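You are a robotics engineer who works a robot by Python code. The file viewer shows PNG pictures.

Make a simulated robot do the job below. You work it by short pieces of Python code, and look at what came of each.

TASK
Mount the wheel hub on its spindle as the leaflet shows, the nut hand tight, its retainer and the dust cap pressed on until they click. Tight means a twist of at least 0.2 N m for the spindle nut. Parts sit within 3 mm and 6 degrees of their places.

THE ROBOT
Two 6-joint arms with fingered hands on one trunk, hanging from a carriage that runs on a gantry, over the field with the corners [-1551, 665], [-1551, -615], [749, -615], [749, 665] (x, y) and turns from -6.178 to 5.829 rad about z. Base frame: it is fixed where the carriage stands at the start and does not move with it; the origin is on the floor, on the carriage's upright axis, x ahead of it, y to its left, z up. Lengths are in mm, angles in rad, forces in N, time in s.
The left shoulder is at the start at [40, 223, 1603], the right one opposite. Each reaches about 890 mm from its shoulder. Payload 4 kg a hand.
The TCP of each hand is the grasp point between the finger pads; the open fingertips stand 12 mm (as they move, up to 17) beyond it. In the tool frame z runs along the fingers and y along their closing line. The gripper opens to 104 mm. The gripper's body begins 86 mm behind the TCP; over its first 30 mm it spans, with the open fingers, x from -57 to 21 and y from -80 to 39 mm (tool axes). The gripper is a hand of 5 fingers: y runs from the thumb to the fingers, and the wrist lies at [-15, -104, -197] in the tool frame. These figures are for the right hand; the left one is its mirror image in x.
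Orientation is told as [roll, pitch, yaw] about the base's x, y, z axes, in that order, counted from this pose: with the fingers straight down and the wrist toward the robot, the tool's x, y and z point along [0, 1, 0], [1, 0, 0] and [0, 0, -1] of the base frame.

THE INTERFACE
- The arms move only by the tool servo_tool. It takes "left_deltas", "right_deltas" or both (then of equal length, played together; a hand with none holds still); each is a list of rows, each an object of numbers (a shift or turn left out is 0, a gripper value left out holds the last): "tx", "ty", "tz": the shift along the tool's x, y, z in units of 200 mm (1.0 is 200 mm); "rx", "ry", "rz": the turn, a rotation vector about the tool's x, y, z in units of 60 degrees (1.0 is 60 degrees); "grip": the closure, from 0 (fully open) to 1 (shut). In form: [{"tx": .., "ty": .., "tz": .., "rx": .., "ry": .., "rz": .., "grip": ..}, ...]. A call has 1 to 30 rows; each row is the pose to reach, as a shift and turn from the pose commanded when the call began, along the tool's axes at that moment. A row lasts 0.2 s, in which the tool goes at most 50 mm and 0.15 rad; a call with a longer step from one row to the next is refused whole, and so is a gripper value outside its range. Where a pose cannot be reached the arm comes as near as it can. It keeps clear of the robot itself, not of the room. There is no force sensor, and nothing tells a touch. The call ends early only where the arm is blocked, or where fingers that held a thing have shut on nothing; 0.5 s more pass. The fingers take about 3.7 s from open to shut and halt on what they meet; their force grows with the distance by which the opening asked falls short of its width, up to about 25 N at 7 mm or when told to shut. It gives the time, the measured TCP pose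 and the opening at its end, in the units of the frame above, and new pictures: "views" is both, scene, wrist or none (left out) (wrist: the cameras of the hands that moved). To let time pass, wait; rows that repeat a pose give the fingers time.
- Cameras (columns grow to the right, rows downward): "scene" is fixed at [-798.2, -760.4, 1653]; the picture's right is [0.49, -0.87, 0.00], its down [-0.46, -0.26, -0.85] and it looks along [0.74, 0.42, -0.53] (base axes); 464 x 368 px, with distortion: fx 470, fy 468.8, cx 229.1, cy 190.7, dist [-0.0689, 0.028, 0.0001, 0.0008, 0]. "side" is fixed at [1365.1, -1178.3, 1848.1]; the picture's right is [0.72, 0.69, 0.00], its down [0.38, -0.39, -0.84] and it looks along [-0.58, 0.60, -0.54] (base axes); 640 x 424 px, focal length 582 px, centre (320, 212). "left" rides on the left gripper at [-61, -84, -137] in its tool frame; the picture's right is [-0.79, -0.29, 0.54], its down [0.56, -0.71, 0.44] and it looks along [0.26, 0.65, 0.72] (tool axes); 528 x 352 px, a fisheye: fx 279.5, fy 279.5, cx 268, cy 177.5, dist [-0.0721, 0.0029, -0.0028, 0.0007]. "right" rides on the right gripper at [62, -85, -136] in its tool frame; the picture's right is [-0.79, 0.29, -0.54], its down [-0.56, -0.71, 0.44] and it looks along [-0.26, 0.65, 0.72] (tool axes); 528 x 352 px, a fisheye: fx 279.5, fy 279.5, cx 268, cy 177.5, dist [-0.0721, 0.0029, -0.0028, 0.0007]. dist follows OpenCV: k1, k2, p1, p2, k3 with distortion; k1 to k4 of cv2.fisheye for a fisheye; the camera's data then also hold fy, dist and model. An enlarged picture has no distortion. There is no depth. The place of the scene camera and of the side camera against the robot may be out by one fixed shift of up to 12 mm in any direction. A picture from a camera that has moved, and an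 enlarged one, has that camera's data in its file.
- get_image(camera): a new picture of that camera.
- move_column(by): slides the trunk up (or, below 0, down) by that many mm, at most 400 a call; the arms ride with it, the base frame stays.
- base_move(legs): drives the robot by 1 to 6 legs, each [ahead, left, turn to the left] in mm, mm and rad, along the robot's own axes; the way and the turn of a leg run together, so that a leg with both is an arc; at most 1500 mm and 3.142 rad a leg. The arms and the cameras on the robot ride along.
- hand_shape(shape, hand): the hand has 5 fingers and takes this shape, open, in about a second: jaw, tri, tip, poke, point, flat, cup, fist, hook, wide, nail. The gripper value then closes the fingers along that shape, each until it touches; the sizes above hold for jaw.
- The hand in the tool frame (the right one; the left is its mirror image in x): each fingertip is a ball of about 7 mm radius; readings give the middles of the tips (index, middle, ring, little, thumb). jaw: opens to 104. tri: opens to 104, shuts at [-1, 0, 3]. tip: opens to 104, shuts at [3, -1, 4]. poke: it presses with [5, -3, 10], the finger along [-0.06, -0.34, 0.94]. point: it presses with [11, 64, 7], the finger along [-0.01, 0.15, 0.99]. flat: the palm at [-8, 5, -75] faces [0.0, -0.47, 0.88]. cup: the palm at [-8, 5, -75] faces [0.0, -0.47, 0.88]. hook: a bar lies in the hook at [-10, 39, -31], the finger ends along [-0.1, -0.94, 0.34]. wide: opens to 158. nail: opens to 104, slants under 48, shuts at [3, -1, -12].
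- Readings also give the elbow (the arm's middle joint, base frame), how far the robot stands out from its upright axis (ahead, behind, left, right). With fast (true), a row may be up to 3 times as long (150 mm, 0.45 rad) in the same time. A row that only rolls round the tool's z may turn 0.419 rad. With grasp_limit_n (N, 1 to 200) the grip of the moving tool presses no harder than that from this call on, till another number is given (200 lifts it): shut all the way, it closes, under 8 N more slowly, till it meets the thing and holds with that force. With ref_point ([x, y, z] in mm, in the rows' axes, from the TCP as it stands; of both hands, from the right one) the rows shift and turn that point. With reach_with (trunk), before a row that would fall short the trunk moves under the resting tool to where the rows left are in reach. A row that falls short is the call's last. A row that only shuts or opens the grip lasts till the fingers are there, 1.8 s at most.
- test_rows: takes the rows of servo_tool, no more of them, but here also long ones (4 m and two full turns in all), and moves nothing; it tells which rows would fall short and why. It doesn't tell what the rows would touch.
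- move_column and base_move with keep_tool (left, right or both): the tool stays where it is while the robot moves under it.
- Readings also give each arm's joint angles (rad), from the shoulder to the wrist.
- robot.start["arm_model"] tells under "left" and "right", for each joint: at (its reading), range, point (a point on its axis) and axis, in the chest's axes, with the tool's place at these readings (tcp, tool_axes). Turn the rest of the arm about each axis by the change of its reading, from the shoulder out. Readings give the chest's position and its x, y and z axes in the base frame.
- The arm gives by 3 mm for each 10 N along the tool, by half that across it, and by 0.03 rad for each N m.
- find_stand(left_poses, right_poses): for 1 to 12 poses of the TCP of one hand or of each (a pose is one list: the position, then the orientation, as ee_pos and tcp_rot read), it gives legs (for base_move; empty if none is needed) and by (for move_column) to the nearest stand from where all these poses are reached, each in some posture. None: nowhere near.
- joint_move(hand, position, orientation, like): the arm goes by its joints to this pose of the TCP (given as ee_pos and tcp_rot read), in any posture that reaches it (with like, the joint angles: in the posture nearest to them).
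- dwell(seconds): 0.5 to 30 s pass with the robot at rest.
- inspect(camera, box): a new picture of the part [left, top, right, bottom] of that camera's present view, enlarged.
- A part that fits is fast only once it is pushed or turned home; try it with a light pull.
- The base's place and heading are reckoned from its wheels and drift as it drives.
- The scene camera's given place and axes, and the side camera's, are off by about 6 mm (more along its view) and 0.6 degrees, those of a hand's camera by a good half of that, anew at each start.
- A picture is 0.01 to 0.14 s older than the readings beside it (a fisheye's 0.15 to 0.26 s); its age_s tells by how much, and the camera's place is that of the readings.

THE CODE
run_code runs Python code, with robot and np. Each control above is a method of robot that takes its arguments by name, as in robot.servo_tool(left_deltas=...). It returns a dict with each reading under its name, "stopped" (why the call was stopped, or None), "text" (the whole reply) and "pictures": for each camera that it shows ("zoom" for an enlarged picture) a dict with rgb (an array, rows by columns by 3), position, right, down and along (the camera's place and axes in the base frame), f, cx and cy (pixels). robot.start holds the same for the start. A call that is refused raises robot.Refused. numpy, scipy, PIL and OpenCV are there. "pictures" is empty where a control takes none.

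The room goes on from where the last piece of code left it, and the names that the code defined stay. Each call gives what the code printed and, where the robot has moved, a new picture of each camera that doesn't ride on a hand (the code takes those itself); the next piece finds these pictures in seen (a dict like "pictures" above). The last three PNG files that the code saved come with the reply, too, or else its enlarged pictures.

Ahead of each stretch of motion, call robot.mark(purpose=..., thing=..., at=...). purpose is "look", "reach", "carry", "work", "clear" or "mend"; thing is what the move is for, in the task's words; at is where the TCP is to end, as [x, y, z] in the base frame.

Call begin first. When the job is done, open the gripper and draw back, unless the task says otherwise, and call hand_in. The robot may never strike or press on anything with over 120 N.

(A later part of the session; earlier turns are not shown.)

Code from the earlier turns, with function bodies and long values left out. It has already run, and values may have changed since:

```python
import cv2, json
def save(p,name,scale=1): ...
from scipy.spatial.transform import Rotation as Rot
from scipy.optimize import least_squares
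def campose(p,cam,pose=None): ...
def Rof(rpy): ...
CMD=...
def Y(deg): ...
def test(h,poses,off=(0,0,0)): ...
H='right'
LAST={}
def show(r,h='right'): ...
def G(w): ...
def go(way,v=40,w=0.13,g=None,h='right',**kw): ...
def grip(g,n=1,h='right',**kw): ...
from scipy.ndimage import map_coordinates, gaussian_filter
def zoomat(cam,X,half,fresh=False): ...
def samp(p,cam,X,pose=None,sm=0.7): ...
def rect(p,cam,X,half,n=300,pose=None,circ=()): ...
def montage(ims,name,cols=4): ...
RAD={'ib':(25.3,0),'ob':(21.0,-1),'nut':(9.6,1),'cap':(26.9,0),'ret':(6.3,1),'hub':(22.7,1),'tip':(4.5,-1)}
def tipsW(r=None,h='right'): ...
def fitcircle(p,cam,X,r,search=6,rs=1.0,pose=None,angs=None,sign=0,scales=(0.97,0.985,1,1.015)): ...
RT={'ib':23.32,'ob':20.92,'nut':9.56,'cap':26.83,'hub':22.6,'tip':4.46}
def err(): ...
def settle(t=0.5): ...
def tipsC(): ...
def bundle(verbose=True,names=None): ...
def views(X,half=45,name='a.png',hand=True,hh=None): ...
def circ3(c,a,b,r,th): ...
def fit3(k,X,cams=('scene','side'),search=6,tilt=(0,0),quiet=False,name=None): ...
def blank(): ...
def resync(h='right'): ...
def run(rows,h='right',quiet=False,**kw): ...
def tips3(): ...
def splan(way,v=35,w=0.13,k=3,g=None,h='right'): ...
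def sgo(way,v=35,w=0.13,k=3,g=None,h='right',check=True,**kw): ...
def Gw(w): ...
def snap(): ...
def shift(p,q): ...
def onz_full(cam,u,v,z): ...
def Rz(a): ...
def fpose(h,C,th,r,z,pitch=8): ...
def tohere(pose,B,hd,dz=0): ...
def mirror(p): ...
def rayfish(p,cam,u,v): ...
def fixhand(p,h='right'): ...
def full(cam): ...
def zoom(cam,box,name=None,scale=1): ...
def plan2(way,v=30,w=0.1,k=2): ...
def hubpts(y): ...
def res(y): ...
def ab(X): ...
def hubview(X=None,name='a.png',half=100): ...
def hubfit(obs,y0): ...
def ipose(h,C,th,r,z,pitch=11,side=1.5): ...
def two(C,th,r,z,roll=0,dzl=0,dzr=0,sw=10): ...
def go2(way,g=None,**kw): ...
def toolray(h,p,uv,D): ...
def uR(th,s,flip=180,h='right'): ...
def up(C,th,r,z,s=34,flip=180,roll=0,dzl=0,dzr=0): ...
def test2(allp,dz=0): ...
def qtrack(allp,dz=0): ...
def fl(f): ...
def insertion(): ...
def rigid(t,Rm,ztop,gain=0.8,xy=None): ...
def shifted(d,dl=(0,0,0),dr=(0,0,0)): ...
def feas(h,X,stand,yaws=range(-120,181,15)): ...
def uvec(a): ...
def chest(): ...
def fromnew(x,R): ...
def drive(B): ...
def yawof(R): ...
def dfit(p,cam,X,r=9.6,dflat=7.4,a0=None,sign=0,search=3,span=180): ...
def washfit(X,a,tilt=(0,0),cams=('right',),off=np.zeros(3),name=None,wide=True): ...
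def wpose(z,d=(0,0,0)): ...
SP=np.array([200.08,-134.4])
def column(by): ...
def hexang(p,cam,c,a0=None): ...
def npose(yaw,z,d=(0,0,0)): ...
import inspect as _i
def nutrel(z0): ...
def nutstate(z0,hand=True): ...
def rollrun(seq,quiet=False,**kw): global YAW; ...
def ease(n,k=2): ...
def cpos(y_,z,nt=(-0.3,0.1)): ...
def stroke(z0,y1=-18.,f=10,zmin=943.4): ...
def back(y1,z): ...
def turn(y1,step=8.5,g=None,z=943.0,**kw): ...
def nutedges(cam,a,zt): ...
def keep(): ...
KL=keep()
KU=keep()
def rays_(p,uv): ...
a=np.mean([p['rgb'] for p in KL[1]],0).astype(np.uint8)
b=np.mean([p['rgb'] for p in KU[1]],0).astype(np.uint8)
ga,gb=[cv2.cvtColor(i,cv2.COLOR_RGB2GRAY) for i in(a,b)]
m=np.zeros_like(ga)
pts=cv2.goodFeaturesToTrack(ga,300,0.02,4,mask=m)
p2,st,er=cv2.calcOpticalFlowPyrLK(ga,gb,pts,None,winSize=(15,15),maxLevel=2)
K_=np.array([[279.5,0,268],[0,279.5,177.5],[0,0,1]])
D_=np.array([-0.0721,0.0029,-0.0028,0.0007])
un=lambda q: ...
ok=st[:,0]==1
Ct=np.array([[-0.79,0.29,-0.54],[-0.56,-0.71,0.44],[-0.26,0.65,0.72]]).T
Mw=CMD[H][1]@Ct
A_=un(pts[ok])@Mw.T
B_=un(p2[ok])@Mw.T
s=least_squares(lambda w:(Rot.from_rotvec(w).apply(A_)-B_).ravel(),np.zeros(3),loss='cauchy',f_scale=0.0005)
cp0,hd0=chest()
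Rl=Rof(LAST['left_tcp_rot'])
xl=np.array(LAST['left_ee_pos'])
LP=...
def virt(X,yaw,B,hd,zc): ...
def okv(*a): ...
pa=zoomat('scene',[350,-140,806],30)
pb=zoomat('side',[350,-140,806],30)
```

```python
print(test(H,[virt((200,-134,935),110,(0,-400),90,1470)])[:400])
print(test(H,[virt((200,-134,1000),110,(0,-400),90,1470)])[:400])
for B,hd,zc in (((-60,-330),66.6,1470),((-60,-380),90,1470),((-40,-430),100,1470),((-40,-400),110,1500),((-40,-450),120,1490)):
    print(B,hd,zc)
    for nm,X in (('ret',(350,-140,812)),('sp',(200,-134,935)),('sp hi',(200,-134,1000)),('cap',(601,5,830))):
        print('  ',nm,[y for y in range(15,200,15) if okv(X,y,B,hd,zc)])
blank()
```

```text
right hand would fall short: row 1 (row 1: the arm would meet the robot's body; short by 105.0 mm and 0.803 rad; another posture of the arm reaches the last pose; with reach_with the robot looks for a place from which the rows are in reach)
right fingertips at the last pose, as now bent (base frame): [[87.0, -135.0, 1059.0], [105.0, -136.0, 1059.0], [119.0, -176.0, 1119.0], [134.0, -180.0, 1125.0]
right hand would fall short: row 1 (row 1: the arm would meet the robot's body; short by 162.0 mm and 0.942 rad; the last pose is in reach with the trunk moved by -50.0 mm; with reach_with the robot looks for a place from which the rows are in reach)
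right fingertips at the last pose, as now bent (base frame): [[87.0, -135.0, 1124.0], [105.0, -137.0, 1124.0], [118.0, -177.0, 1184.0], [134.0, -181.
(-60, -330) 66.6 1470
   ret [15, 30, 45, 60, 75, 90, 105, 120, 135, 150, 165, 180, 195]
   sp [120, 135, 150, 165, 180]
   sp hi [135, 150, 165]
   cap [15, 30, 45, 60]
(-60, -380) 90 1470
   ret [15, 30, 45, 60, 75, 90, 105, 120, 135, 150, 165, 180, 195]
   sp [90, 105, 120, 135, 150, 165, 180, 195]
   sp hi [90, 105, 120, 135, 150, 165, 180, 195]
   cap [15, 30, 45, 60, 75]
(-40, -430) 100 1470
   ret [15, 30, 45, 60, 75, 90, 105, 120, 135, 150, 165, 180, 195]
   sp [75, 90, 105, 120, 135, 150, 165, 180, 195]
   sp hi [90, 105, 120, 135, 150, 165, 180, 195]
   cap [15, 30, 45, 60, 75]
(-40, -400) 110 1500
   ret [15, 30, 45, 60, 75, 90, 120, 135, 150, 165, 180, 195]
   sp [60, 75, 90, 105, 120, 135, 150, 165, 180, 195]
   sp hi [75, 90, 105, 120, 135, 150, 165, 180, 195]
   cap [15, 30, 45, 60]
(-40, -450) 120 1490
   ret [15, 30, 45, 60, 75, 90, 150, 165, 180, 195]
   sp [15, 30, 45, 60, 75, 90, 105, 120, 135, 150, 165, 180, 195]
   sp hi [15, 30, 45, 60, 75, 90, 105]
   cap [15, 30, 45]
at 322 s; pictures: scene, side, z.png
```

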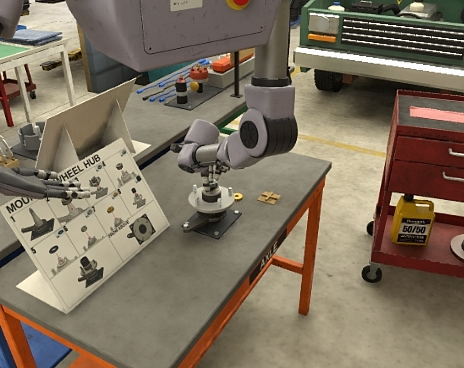

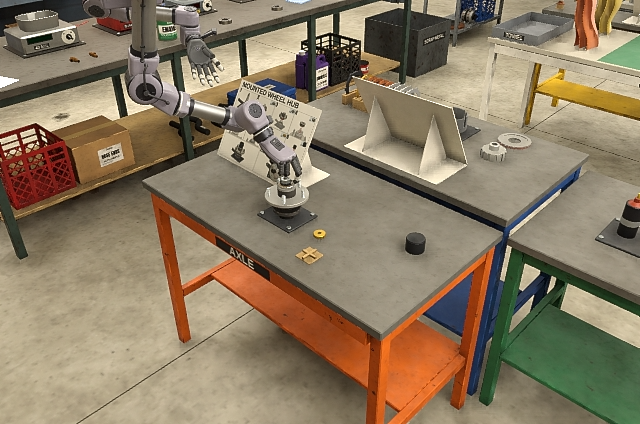

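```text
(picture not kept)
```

```python
B,hd,zc=(-60,-378),88,1472
for nm,X in (('ret',(350,-140,812)),('ret hi',(350,-140,880)),('sp',(200,-134,935)),('sp hi',(200,-134,1005)),('cap',(601,5,828))):
    print('  ',nm,[y for y in range(15,200,15) if okv(X,y,B,hd,zc)])
cR,_,_=fit3('ret',np.array([350,-140,811.]))
print(okv((350,-140,1000),90,B,hd,1599))
x0=CMD[H][0].copy()
robot.mark(purpose='reach',thing='nut retainer',at=[float(v) for v in cR])
sgo([(x0+[0,0,45],Y(15),14),(np.r_[cR[:2]+[0,-1.5],1000],Y(90))],v=25,w=0.13,k=2,g=G(54))
bx=np.array(LAST['robot x, y, heading']);d=Rz(np.degrees(bx[2])).T@np.r_[np.array(B)-bx[:2],0];print(bx,d)
```

```text
ret [15, 30, 45, 60, 75, 90, 105, 120, 135, 150, 165, 180, 195]
   ret hi [15, 30, 45, 60, 75, 90, 105, 120, 135, 150, 165, 180, 195]
   sp [90, 105, 120, 135, 150, 165, 180, 195]
   sp hi [105, 120, 135, 150, 165, 180, 195]
   cap [15, 30, 45, 60, 75]
ret ('scene', 'side') centre [ 349.47 -139.78  810.45] tilt(deg about x,y) [0.1 0.1] q 0.99 | in tool [-42.77 143.44 131.65]
True
t 325.8 stopped None | pos [ 347.9 -141.9  999.9] rpy(deg) [-0.4 -0.4 89.7] w 53.8 | err [-1.6 -0.6 -0.1] [ 0.4  -0.4  -0.28] | q [-0.22  0.55  0.    1.58  0.89 -0.78 -0.58] chest [-193.7, -332.7, 1598.8]
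[-194.2   -331.       1.162] [  10.218  -141.8247    0.    ]
at 326 s; pictures: scene, side, 1702_zoom.png, 1703_zoom.png
```

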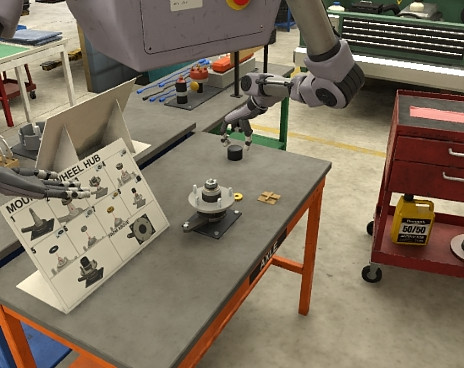

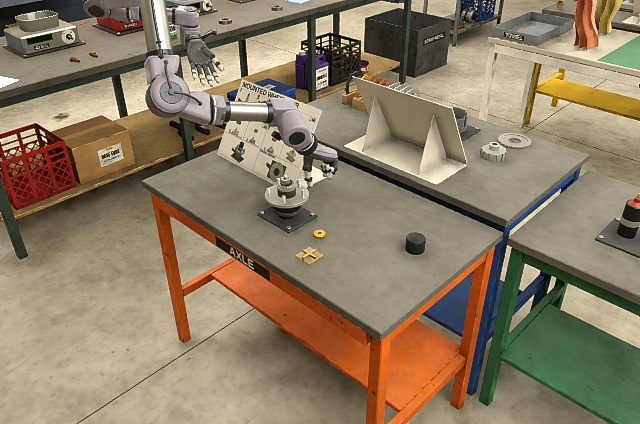

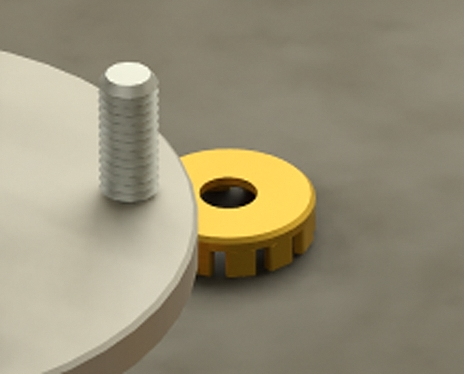

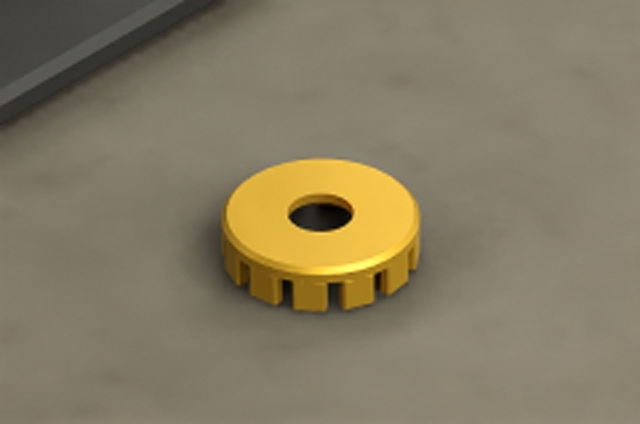

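```python
nutstate(941.0,False);nutedges('side',50,941.05);nutedges('scene',50,941.05)
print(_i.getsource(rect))
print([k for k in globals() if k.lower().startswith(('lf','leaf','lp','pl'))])
p7=zoom('scene',[88,200,120,230]);save(p7,'a.png',2)
p7b=zoom('scene',[96,207,112,220]);save(p7b,'b.png',2)
```

```text
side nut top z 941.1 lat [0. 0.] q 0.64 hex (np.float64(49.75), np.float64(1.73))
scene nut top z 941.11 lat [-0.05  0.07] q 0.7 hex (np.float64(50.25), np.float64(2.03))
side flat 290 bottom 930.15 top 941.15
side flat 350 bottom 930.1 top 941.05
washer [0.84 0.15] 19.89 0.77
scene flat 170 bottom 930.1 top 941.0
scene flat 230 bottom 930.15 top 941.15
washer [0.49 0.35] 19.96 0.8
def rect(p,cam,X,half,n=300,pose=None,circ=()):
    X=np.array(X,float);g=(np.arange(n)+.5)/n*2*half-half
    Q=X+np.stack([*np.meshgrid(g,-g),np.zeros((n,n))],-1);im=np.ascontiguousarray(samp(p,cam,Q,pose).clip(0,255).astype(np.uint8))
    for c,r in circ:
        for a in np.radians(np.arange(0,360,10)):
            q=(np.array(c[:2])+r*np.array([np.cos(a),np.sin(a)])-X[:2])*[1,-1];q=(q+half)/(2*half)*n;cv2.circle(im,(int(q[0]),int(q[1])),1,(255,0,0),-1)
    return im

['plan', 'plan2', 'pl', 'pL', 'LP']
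at 326 s; pictures: a.png, b.png
```

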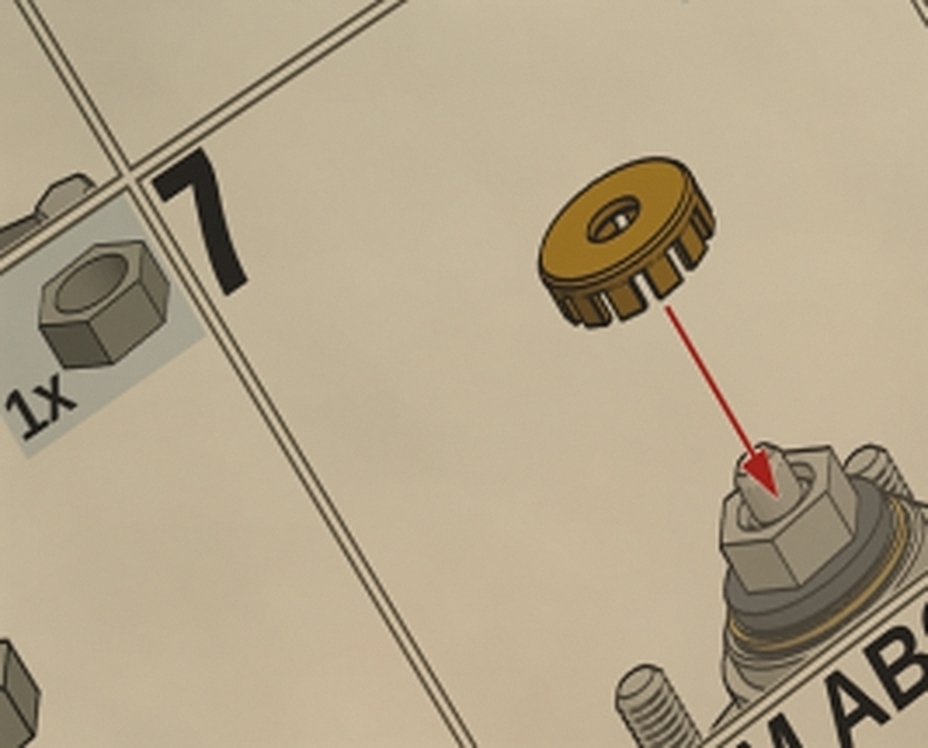

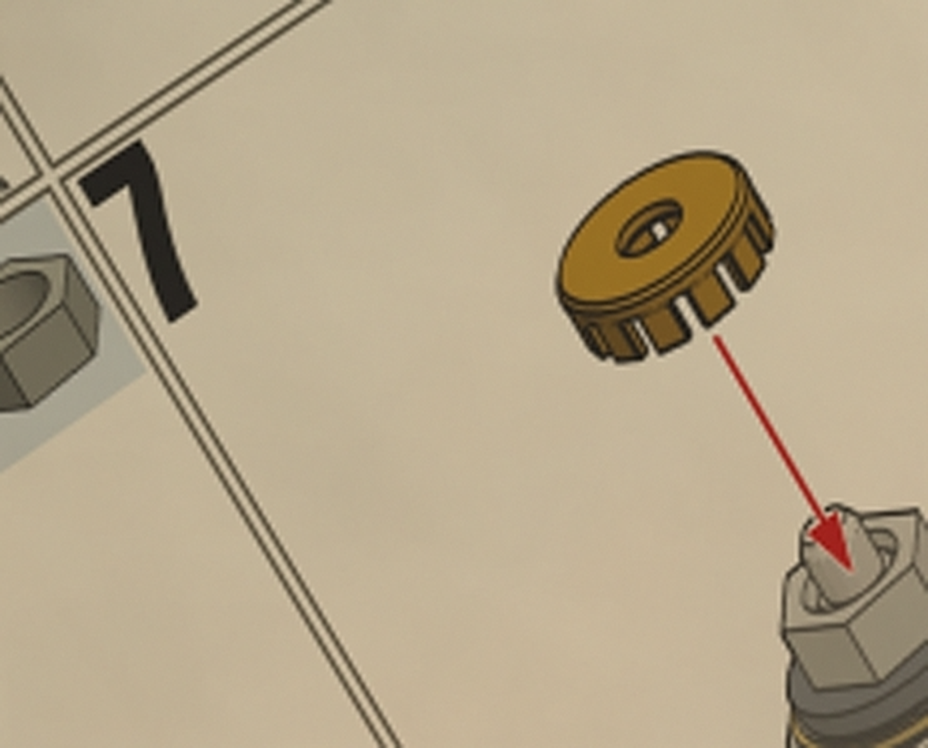

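```python
def teeth(cam,c):
    p=zoomat(cam,c,28,cam=='right');o,_=campose(p,cam);a0=np.degrees(np.arctan2(*(o-c)[1::-1]));A_=a0+np.arange(-45,45,0.5);th=np.radians(A_)
    Q=c+np.stack([np.stack([18.3*np.cos(th),18.3*np.sin(th),0*th-z],1) for z in (6,7,8,9)]);I=samp(p,cam,Q);yv=(I[...,0]-I[...,2]).mean(0)
    z=((yv-yv.mean())*np.exp(12j*th)).sum();return round(np.degrees(np.angle(z))/12,1),round(abs(z)/len(th),1)
print('teeth',teeth('side',cR),teeth('scene',cR))
th_=np.radians(hd)-bx[2];dd=Rz(-np.degrees(th_)/2)@d/np.sinc(th_/2/np.pi)
r=robot.base_move(legs=[[float(dd[0]),float(dd[1]),float(th_)]],keep_tool='right');show(r);print(r['text'][:200],r['robot x, y, heading'],r['left_ee_pos'])
blank()
```

```text
teeth (np.float64(7.5), np.float64(22.4)) (np.float64(7.7), np.float64(14.6))
t 329.4 stopped None | pos [ 347.7 -140.9  999.4] rpy(deg) [-0.1 -0.1 89.8] w 53.8 | err [-1.8  0.4 -0.6] [ 0.11 -0.11 -0.16] | q [-0.69  0.48  0.    1.85  0.26 -0.49  0.21] chest [-59.5, -378.3, 1599.2]
time_s: 329.4
left_ee_pos: [-203.2, -142.9, 1225.1]
left_tcp_rot: [3.136, 1.082, -0.038]
left_width: 0.0
left_shape: flat
left_fingertips: [[-15.7, 96.2, -24.4], [9.8, 106.1, -19.8], [34.7, 96.8, -23. [-59.6, -380.4, 1.534] [-203.2, -142.9, 1225.1]
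at 329 s; pictures: scene, side, z.png
```

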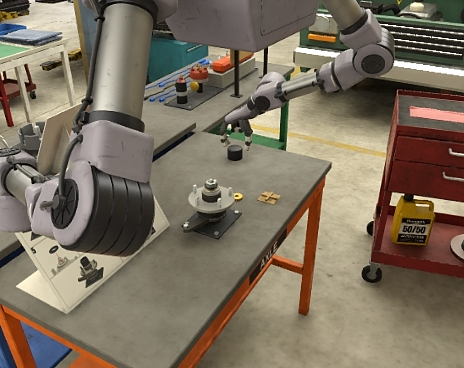

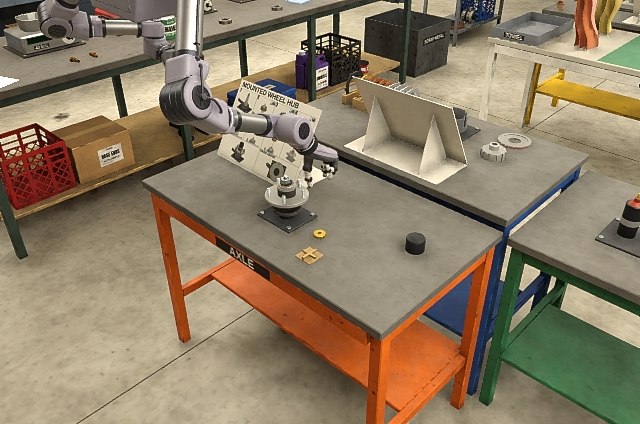

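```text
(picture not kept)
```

```python
column(-127);settle()
def intool(k,X,r=None,sg=None,search=6):
    r=r or RT.get(k,RAD[k][0]);sg=RAD[k][1] if sg is None else sg
    p=zoomat('right',X,max(r+14,30),True);a=fitcircle(p,'right',X,r,search,sign=sg);o,_=campose(p,'right');c=o+(a[0]-o)*r/a[1]
    T=lambda v:(CMD[H][1].T@(v-CMD[H][0])).round(2)
    print(k,'at given z',a[0].round(2),'tool',T(a[0]),'r',round(a[1],2),'q',round(a[2],2),'| by size',c.round(2),'tool',T(c));return a[0],c,p
for cam in('scene','side'):
    p=zoomat(cam,cR,30);print(cam,fitcircle(p,cam,cR,6.3,2,sign=1),fitcircle(p,cam,cR,18,2,sign=0))
a_,c_,p=intool('ret',cR);save(p,'a.png')
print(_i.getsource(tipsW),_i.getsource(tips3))
```

```text
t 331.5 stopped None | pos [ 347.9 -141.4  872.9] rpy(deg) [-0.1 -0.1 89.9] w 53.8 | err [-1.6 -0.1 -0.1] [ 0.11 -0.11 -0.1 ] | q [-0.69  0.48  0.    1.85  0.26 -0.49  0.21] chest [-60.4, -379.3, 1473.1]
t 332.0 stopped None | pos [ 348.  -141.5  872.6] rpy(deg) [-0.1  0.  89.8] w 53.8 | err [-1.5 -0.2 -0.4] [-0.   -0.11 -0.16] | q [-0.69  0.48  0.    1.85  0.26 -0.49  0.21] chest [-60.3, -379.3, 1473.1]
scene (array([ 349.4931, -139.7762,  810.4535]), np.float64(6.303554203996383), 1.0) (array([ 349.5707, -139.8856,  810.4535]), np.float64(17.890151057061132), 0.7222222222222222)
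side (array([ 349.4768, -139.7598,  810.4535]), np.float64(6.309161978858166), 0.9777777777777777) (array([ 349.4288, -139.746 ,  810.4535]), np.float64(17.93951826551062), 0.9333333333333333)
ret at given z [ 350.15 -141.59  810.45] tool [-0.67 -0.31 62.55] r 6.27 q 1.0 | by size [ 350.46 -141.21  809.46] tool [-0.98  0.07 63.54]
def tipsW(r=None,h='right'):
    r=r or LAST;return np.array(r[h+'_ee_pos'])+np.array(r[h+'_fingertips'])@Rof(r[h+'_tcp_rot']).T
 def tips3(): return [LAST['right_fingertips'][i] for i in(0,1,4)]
at 332 s; pictures: scene, side, a.png
```

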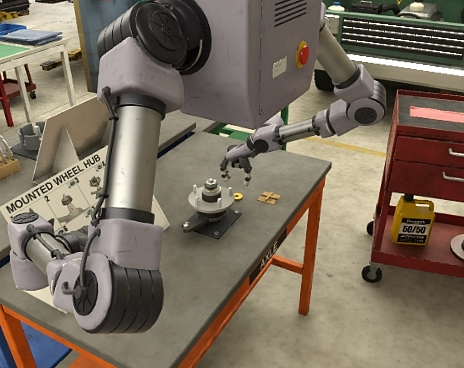

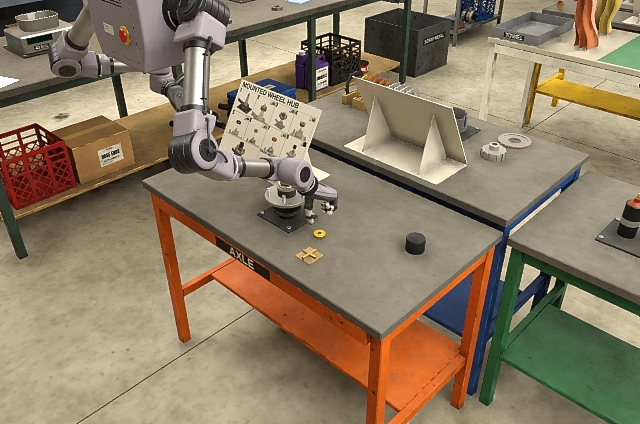

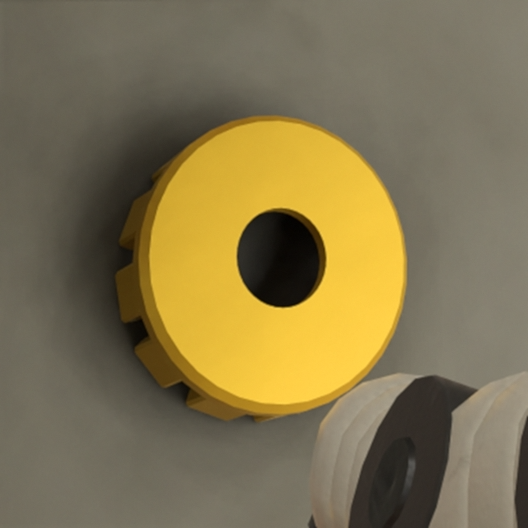

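```python
xg=np.r_[CMD[H][0][:2]+[0.1,-0.4],811.6]
sgo([(xg+[0,0,14],Y(90),18),(xg,Y(90),5)],k=2)
grip(G(28),2,grasp_limit_n=6);print(tips3())
robot.mark(purpose='carry',thing='nut retainer',at=[float(SP[0]),float(SP[1]),948.])
go([(xg+[0,0,24],Y(90))],v=8);settle()
c,t,q=fit3('ret',cR+[0,0,24]);fit3('retO',c,search=2);intool('ret',c);print(teeth('side',c),teeth('scene',c))
views(c,35)
```

```text
t 334.0 stopped None | pos [ 348.3 -140.1  811.7] rpy(deg) [-0.2  0.  89.8] w 54.0 | err [-1.3  1.6  0.1] [-0.   -0.23 -0.16] | q [-0.57  0.38  0.    1.63  0.38 -0.4  -0.02] chest [-60.3, -379.3, 1473.2]
t 335.7 stopped None | pos [ 348.4 -140.   811.8] rpy(deg) [-0.1  0.  89.8] w 30.8 | err [-1.2  1.7  0.2] [-0.   -0.11 -0.16] | q [-0.57  0.38  0.    1.63  0.38 -0.4  -0.02] chest [-60.3, -379.3, 1473.1]
[[7.6, 22.4, 4.9], [-9.8, 21.4, 4.0], [-0.8, -24.7, 2.0]]
t 337.0 stopped None | pos [ 347.6 -140.9  834.9] rpy(deg) [-0.2  0.  89.8] w 30.3 | err [-2.   0.8 -0.7] [-0.   -0.23 -0.16] | q [-0.62  0.41  0.    1.72  0.33 -0.44  0.07] chest [-60.3, -379.3, 1473.1]
t 337.5 stopped None | pos [ 347.4 -141.   834.6] rpy(deg) [-0.1  0.  89.8] w 30.3 | err [-2.2  0.7 -1. ] [-0.   -0.11 -0.16] | q [-0.62  0.41  0.    1.72  0.33 -0.44  0.07] chest [-60.4, -379.3, 1473.1]
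ret ('scene', 'side') centre [ 349.6  -140.96  833.22] tilt(deg about x,y) [-0.4  0.4] q 0.92 | in tool [-0.02  0.71  2.38]
retO ('scene', 'side') centre [ 350.62 -141.51  833.13] tilt(deg about x,y) [1.2 2.8] q 0.39 | in tool [-1.04  0.16  2.47]
ret at given z [ 350.35 -142.46  833.22] tool [-0.77 -0.78  2.38] r 6.27 q 1.0 | by size [ 350.64 -142.09  832.55] tool [-1.07 -0.42  3.05]
(np.float64(7.2), np.float64(22.1)) (np.float64(5.7), np.float64(17.8))
at 337 s; pictures: scene, side, a.png
```

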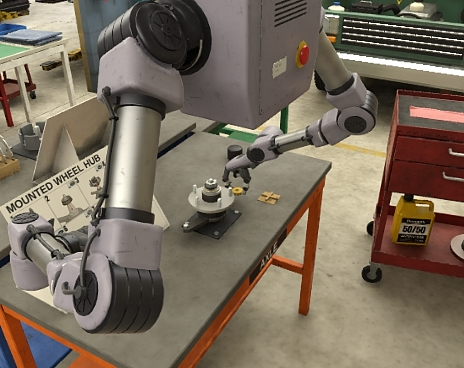

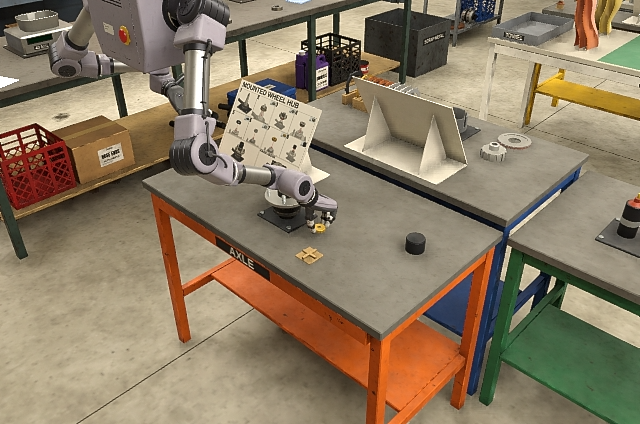

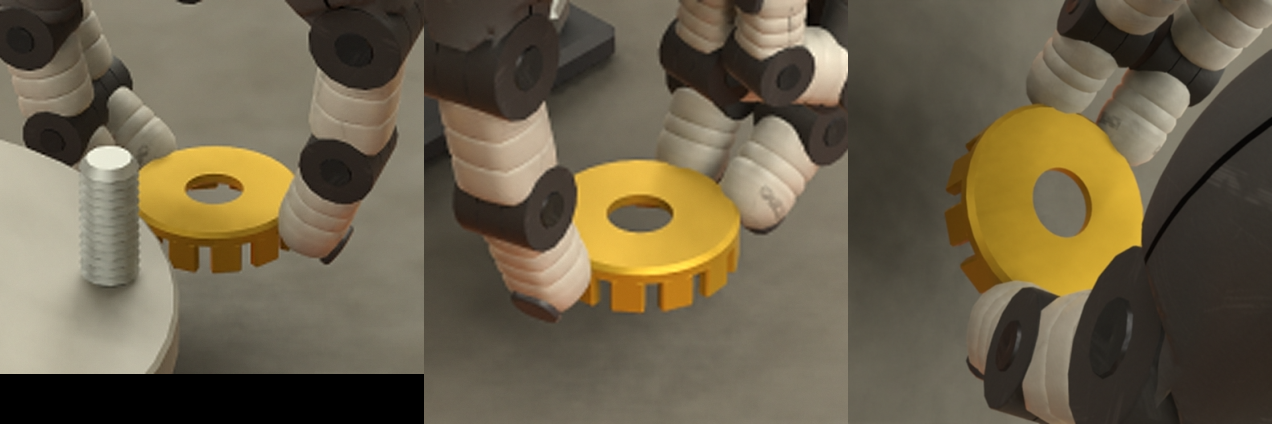

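```python
rt_=np.array([-0.8,-0.6,0]);YR=108.
xs=np.r_[SP+[0.6,-1.6],960.]-Y(YR)@rt_
x0=CMD[H][0].copy()
sgo([(np.r_[x0[:2]+[-8,0],975],Y(96),25),(np.r_[xs[:2]+[40,0],988],Y(105),25),(np.r_[xs[:2],982],Y(YR),18),(xs,Y(YR),7)],k=2);settle()
c,t,q=fit3('ret',np.r_[SP,957.6],name='b.png');print('off',c[:2]-SP);intool('ret',c);print(teeth('side',c),teeth('scene',c))
views(np.r_[SP,948],35)
```

```text
t 341.3 stopped None | pos [ 197.5 -135.5  958.6] rpy(deg) [ -0.1  -0.1 107.9] w 30.1 | err [-2.2  0.2 -1.4] [ 0.07 -0.04 -0.11] | q [-0.69  0.09  0.    2.29  0.27 -0.99 -0.35] chest [-60.3, -379.3, 1473.1]
t 341.8 stopped None | pos [ 197.4 -135.6  958.7] rpy(deg) [ -0.1  -0.1 107.9] w 30.1 | err [-2.3  0.1 -1.3] [ 0.07 -0.04 -0.11] | q [-0.69  0.09  0.    2.3   0.27 -0.99 -0.35] chest [-60.4, -379.3, 1473.1]
ret ('scene', 'side') centre [ 199.32 -135.31  956.86] tilt(deg about x,y) [ 1.1 -1.5] q 0.69 | in tool [0.28 0.47 3.14]
off [-0.7576 -0.9113]
ret at given z [ 200.97 -136.31  956.86] tool [-0.98 -0.99  3.14] r 6.38 q 0.96 | by size [ 200.54 -137.43  958.57] tool [-0.22 -1.91  1.43]
(np.float64(-4.2), np.float64(20.1)) (np.float64(-5.9), np.float64(21.5))
at 342 s; pictures: scene, side, b.png, a.png
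```

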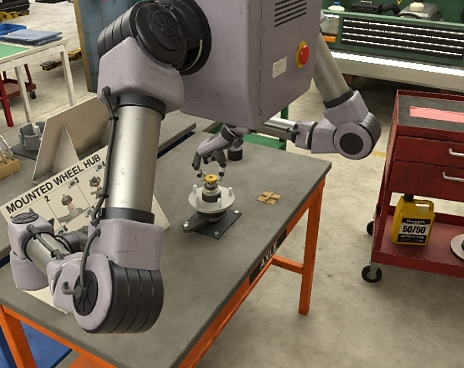

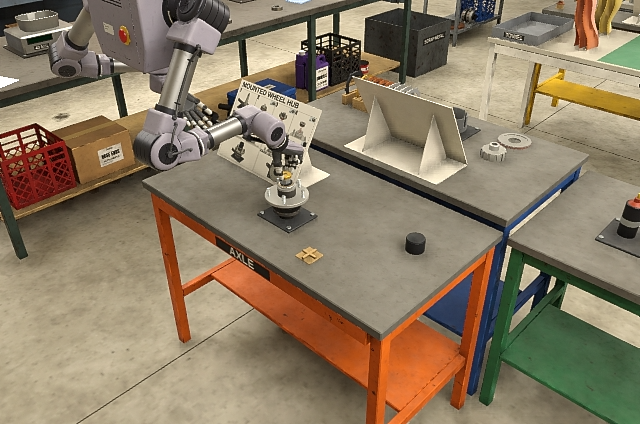

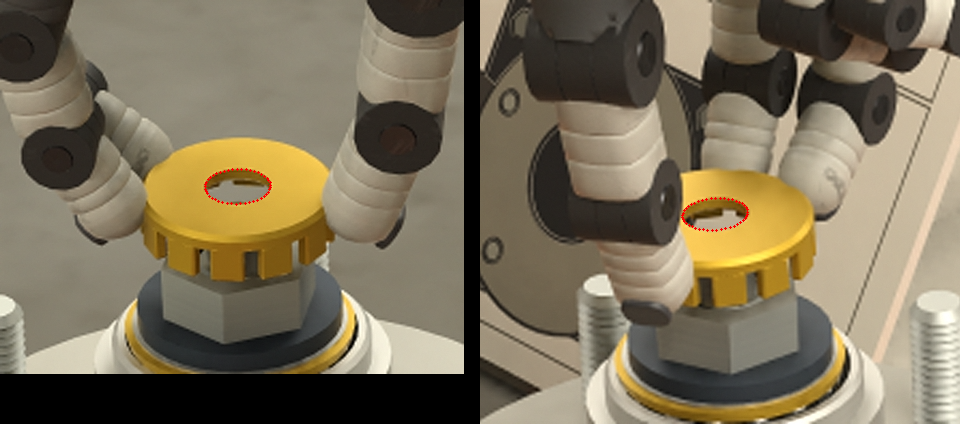

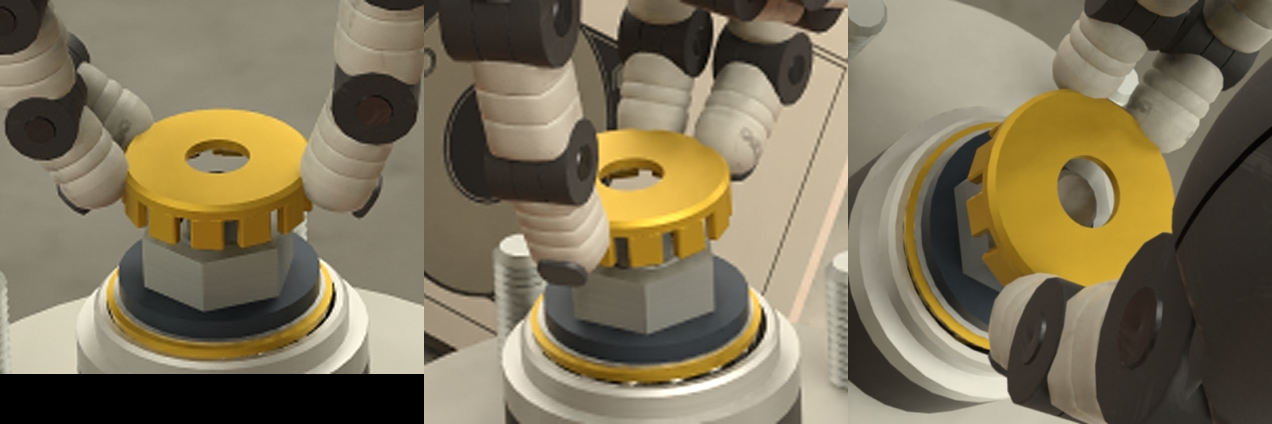

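```python
xs=CMD[H][0]+[0.8,0.9,0]
go([(np.r_[xs[:2],958],Y(YR)),(np.r_[xs[:2],955.5],Y(YR))],v=2.5)
c,t,q=fit3('ret',np.r_[SP,952.4],search=3);print('off',c[:2]-SP)
if np.linalg.norm(c[:2]-SP)<1.2:
    xs[:2]-=0.7*(c[:2]-SP)
    go([(np.r_[xs[:2],953.5],Y(YR)),(np.r_[xs[:2],948.5],Y(YR))],v=2);settle()
    c,t,q=fit3('retO',np.r_[SP,946],search=3,name='b.png');print('off',c[:2]-SP)
views(np.r_[SP,942],30)
```

```text
t 342.7 stopped None | pos [ 198.6 -135.   953.9] rpy(deg) [ -0.1  -0.1 107.9] w 30.1 | err [-1.9 -0.2 -1.6] [ 0.07 -0.04 -0.11] | q [-0.68  0.09  0.    2.28  0.28 -0.98 -0.35] chest [-60.4, -379.3, 1473.1]
ret ('scene', 'side') centre [ 200.48 -134.83  952.84] tilt(deg about x,y) [ 0.5 -1.7] q 0.58 | in tool [ 0.07 -0.03  2.66]
off [ 0.3951 -0.4289]
t 343.8 stopped None | pos [ 198.7 -134.9  948.1] rpy(deg) [ -0.1  -0.1 107.9] w 30.2 | err [-1.6 -0.4 -0.4] [ 0.07 -0.04 -0.11] | q [-0.68  0.09  0.    2.26  0.28 -0.96 -0.36] chest [-60.4, -379.3, 1473.1]
t 344.3 stopped None | pos [ 198.7 -135.   948.1] rpy(deg) [ -0.1  -0.1 107.9] w 30.2 | err [-1.6 -0.5 -0.4] [ 0.07 -0.04 -0.11] | q [-0.68  0.09  0.    2.26  0.28 -0.96 -0.36] chest [-60.3, -379.3, 1473.1]
retO ('scene', 'side') centre [ 201.41 -133.59  945.62] tilt(deg about x,y) [0.8 0.7] q 0.52 | in tool [-1.37  0.49  2.88]
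off [1.3287 0.8081]
at 344 s; pictures: scene, side, b.png, a.png
```

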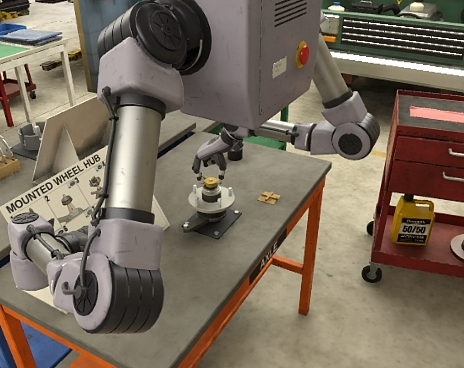

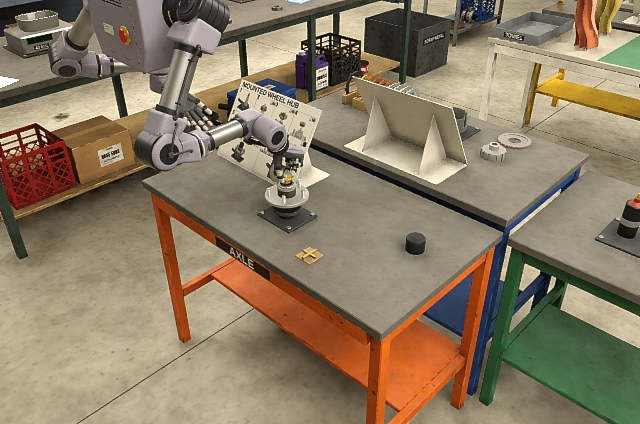

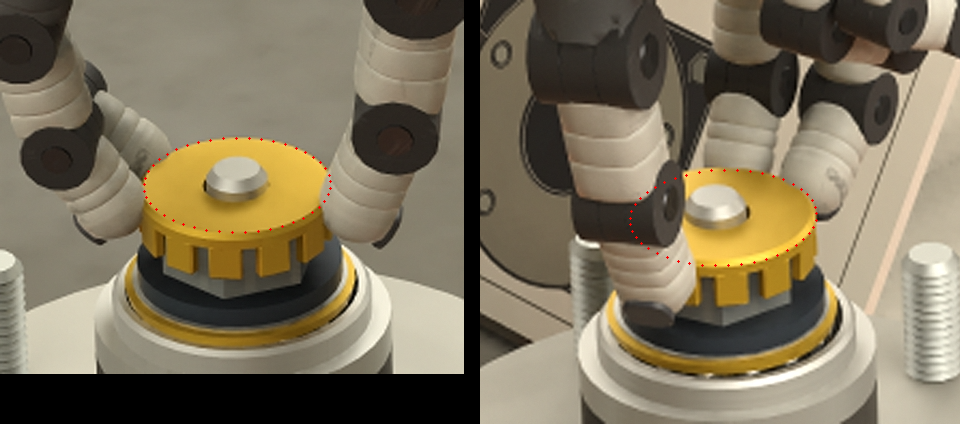

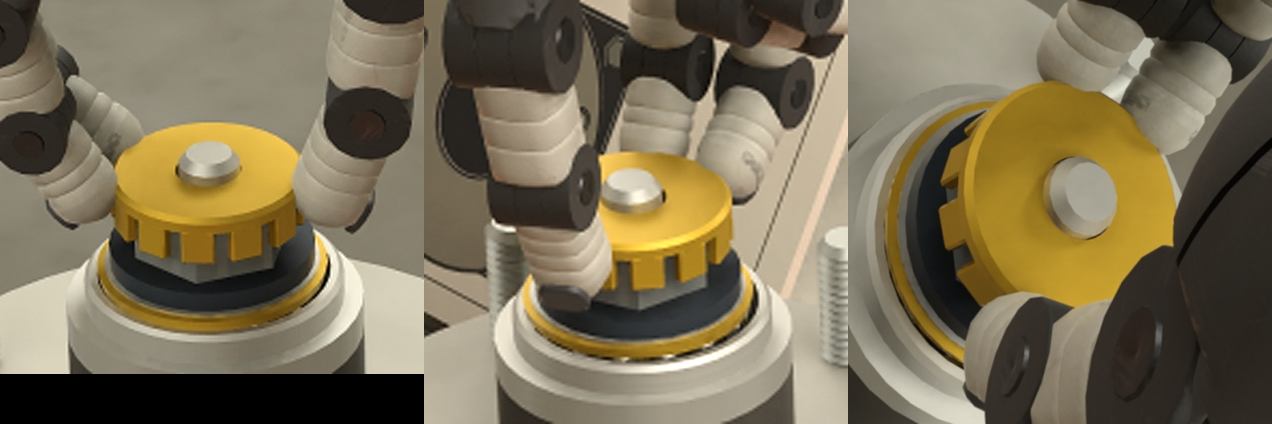

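```python
def rettop(cams=('scene','side')):
    out=[]
    for cam in cams:
        p=zoomat(cam,np.r_[SP,944.],26);o,_=campose(p,cam);a0=np.arctan2(*(SP-o[:2])[::-1]);zs=np.arange(939,953,0.04);res=[]
        for da in np.radians(np.arange(-40,41,10)):
            q=SP+17.92*np.array([np.cos(a0+da),np.sin(a0+da)]);I=samp(p,cam,np.c_[np.tile(q,(len(zs),1)),zs][None])[0];yv=gaussian_filter((I[:,0]-I[:,2])/(I[:,0]+20),2,order=1);k=np.argmin(yv);res.append(zs[k])
        print(cam,'retainer top',np.round(res,1),'median',np.median(res).round(2));out.append(np.median(res))
    return out[0]
rettop()
go([(np.r_[xs[:2],946.],Y(YR))],v=1.3);rettop()
views(np.r_[SP,942],30)
```

```text
scene retainer top [946.6 946.6 946.7 946.8 946.8 946.8 946.7 946.8 946.9] median 946.76
side retainer top [946.4 946.6 946.4 946.3 946.5 946.4 946.8 941.6 951.6] median 946.44
t 345.0 stopped None | pos [ 199.1 -134.   945.7] rpy(deg) [ -0.1  -0.1 107.9] w 30.2 | err [-1.2  0.5 -0.3] [ 0.07 -0.04 -0.11] | q [-0.68  0.09  0.    2.25  0.28 -0.96 -0.36] chest [-60.4, -379.4, 1473.2]
scene retainer top [945.4 945.4 945.4 945.4 945.4 945.3 945.3 945.3 945.3] median 945.36
side retainer top [945.  945.  945.  945.1 945.2 945.2 945.7 941.4 941.3] median 945.04
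at 345 s; pictures: scene, side, a.png
```

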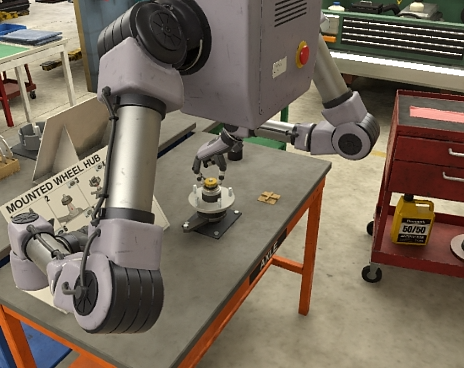

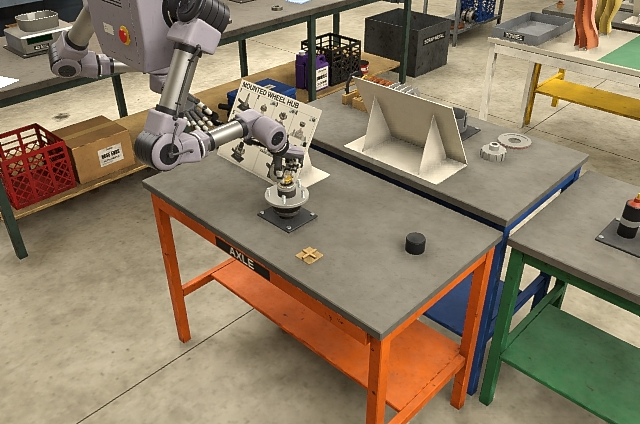

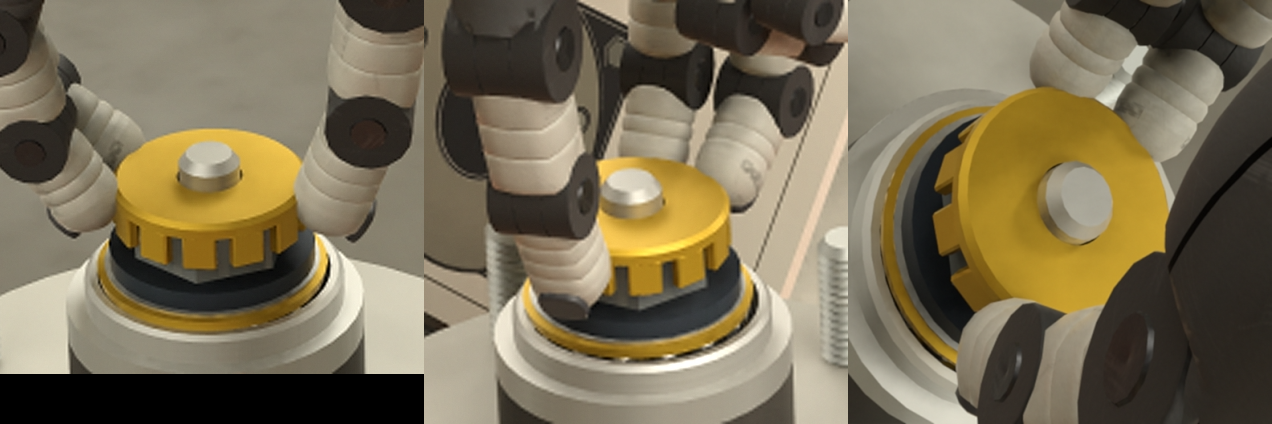

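```python
xp=np.r_[SP+[0.9,-1.0],0]+Y(YR)@[1.0,-0.4,0]
robot.mark(purpose='work',thing='nut retainer',at=[float(xp[0]),float(xp[1]),950.])
R_=Y(YR);x0=CMD[H][0].copy();Z=lambda z:np.r_[xp[:2],z]
run([(x0,R_,G(41)),(Z(954),R_,None),(Z(961),R_,None),(Z(961),R_,G(12))],grasp_limit_n=200);print(tips3());rettop()
views(np.r_[SP,946],30,name='b.png',hand=False)
go([(Z(949),R_)],v=2);print(tips3());rettop()
views(np.r_[SP,944],30)
```

```text
t 348.1 stopped None | pos [ 197.3 -135.9  960. ] rpy(deg) [ -0.1  -0.1 107.9] w 10.4 | err [-2.9  0.2 -1. ] [ 0.07 -0.04 -0.11] | q [-0.69  0.09  0.    2.3   0.27 -0.99 -0.35] chest [-60.3, -379.3, 1473.1]
[[6.8, 13.6, 3.7], [-9.4, 12.8, 4.7], [0.4, -14.3, 3.1]]
scene retainer top [939.9 940.6 939.9 945.4 945.4 945.3 945.3 942.1 939.4] median 942.12
side retainer top [945.2 945.  945.1 945.2 945.2 950.1 947.7 948.8 950.5] median 945.24
t 350.0 stopped None | pos [ 198.5 -134.5  956.7] rpy(deg) [  0.    0.1 107.8] w 11.9 | err [-1.7  1.6  7.7] [-0.05 -0.02 -0.17] | q [-0.68  0.09  0.    2.28  0.28 -0.99 -0.35] chest [-60.0, -379.6, 1473.3]
[[6.8, 13.6, 3.7], [-9.4, 12.8, 4.7], [1.1, -14.5, 3.0]]
scene retainer top [948.5 944.6 945.6 945.4 945.4 945.3 945.6 939.4 944. ] median 945.4
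side retainer top [943.4 945.  945.  944.5 943.8 951.  944.2 945.8 949. ] median 945.0
at 350 s; pictures: scene, side, b.png, a.png
```

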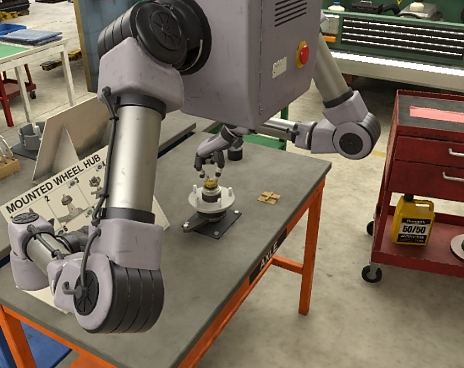

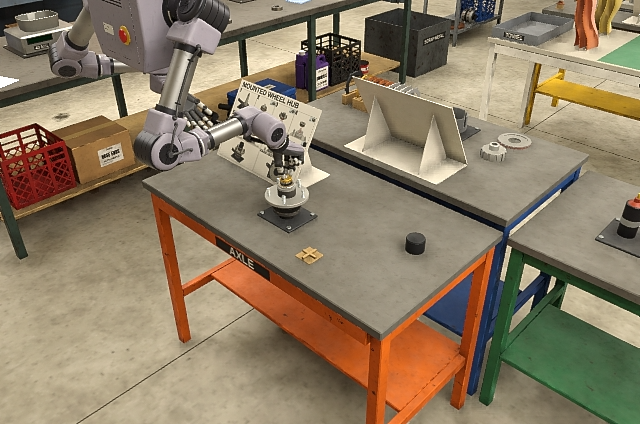

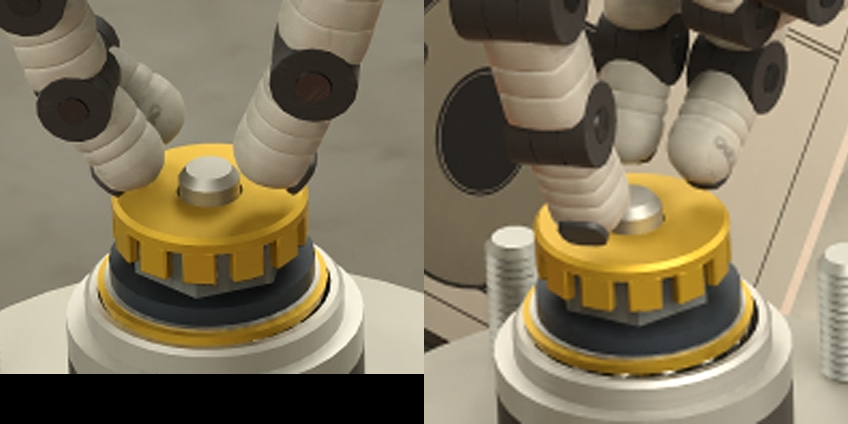

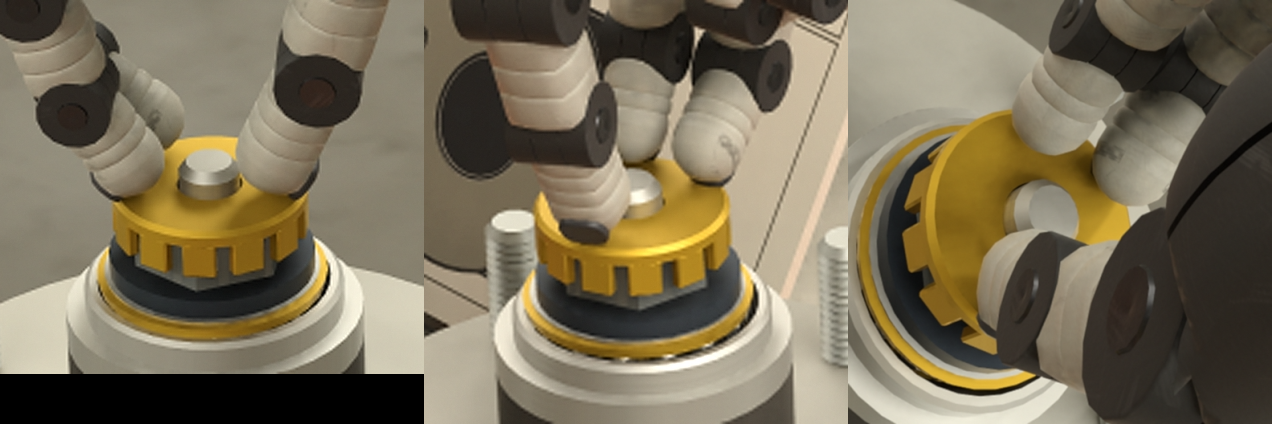

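```python
def retbot():
    out=[]
    for cam in('scene','side'):
        p=zoomat(cam,np.r_[SP,940.],26);o,_=campose(p,cam);a0=np.degrees(np.arctan2(*(o[:2]-SP)[::-1]));zs=np.arange(928,940,0.04);res=[]
        for a in np.arange(-5,355,30):
            if abs((a-a0+180)%360-180)>50: continue
            q=SP+18.3*np.array([np.cos(np.radians(a)),np.sin(np.radians(a))]);I=samp(p,cam,np.c_[np.tile(q,(len(zs),1)),zs][None])[0];yv=gaussian_filter((I[:,0]-I[:,2]).astype(float),2,order=1);res.append(zs[np.argmax(yv)])
        print(cam,'teeth bottom',np.round(res,2));out+=res
    return np.median(out)
retbot()
try:
    go([(Z(944),R_)],v=1.3)
except RuntimeError: print(LAST['text'][:500])
print(tips3());retbot()
views(np.r_[SP,944],30)
```

```text
scene teeth bottom [935.2  935.16 935.08]
side teeth bottom [935.24 935.12 935.04]
t 351.4 stopped None | pos [ 198.5 -134.5  956.5] rpy(deg) [  0.    0.1 107.8] w 12.7 | err [-1.7  1.6 12.5] [-0.05 -0.02 -0.17] | q [-0.68  0.09  0.    2.28  0.28 -0.99 -0.35] chest [-59.9, -379.4, 1473.2]
[[6.8, 13.6, 3.7], [-9.4, 12.8, 4.7], [-0.5, -15.3, 2.8]]
scene teeth bottom [935.24 935.16 935.08]
side teeth bottom [935.24 935.16 935.04]
at 351 s; pictures: scene, side, a.png
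```

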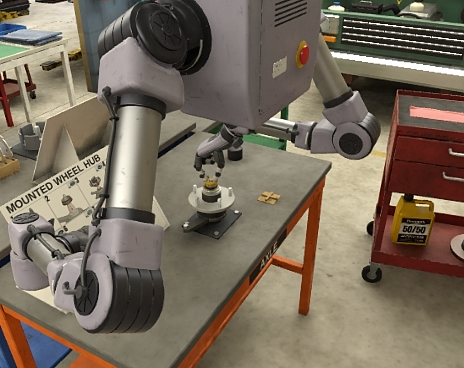

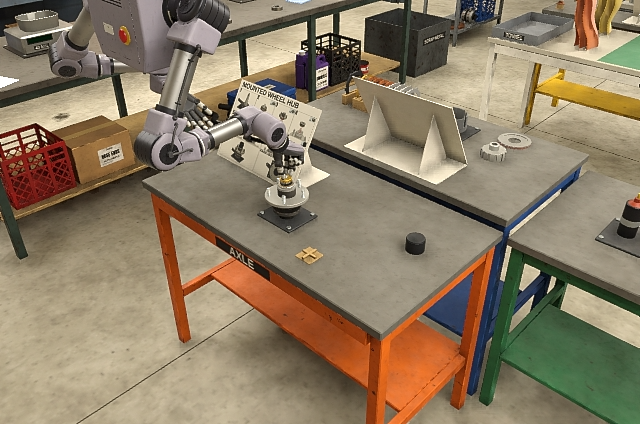

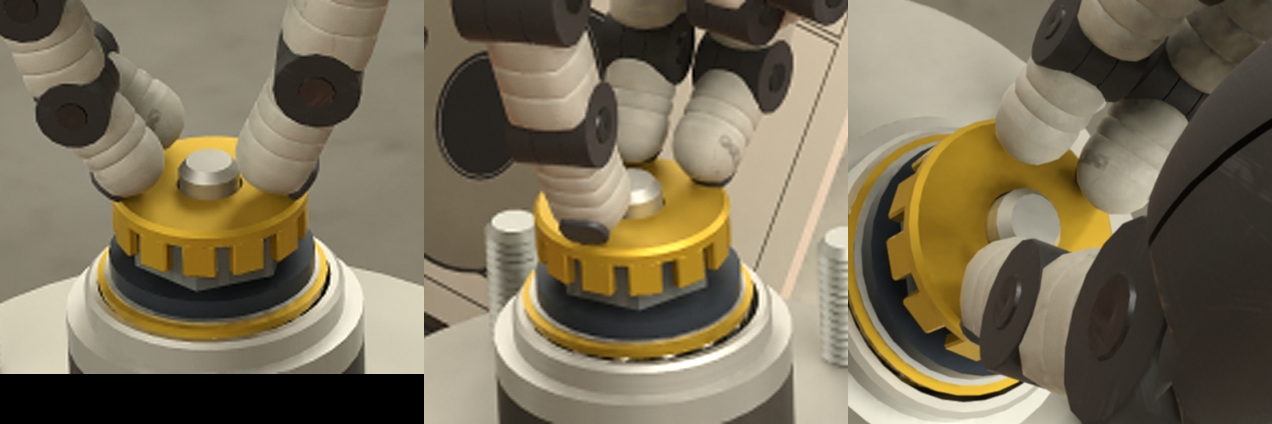

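```python
p=robot.get_image(camera='right')['pictures']['right'];save(p,'a.png',2)
p=robot.get_image(camera='left')['pictures']['left'];save(p,'b.png',2)
```

```text
at 351 s; pictures: a.png, b.png
```

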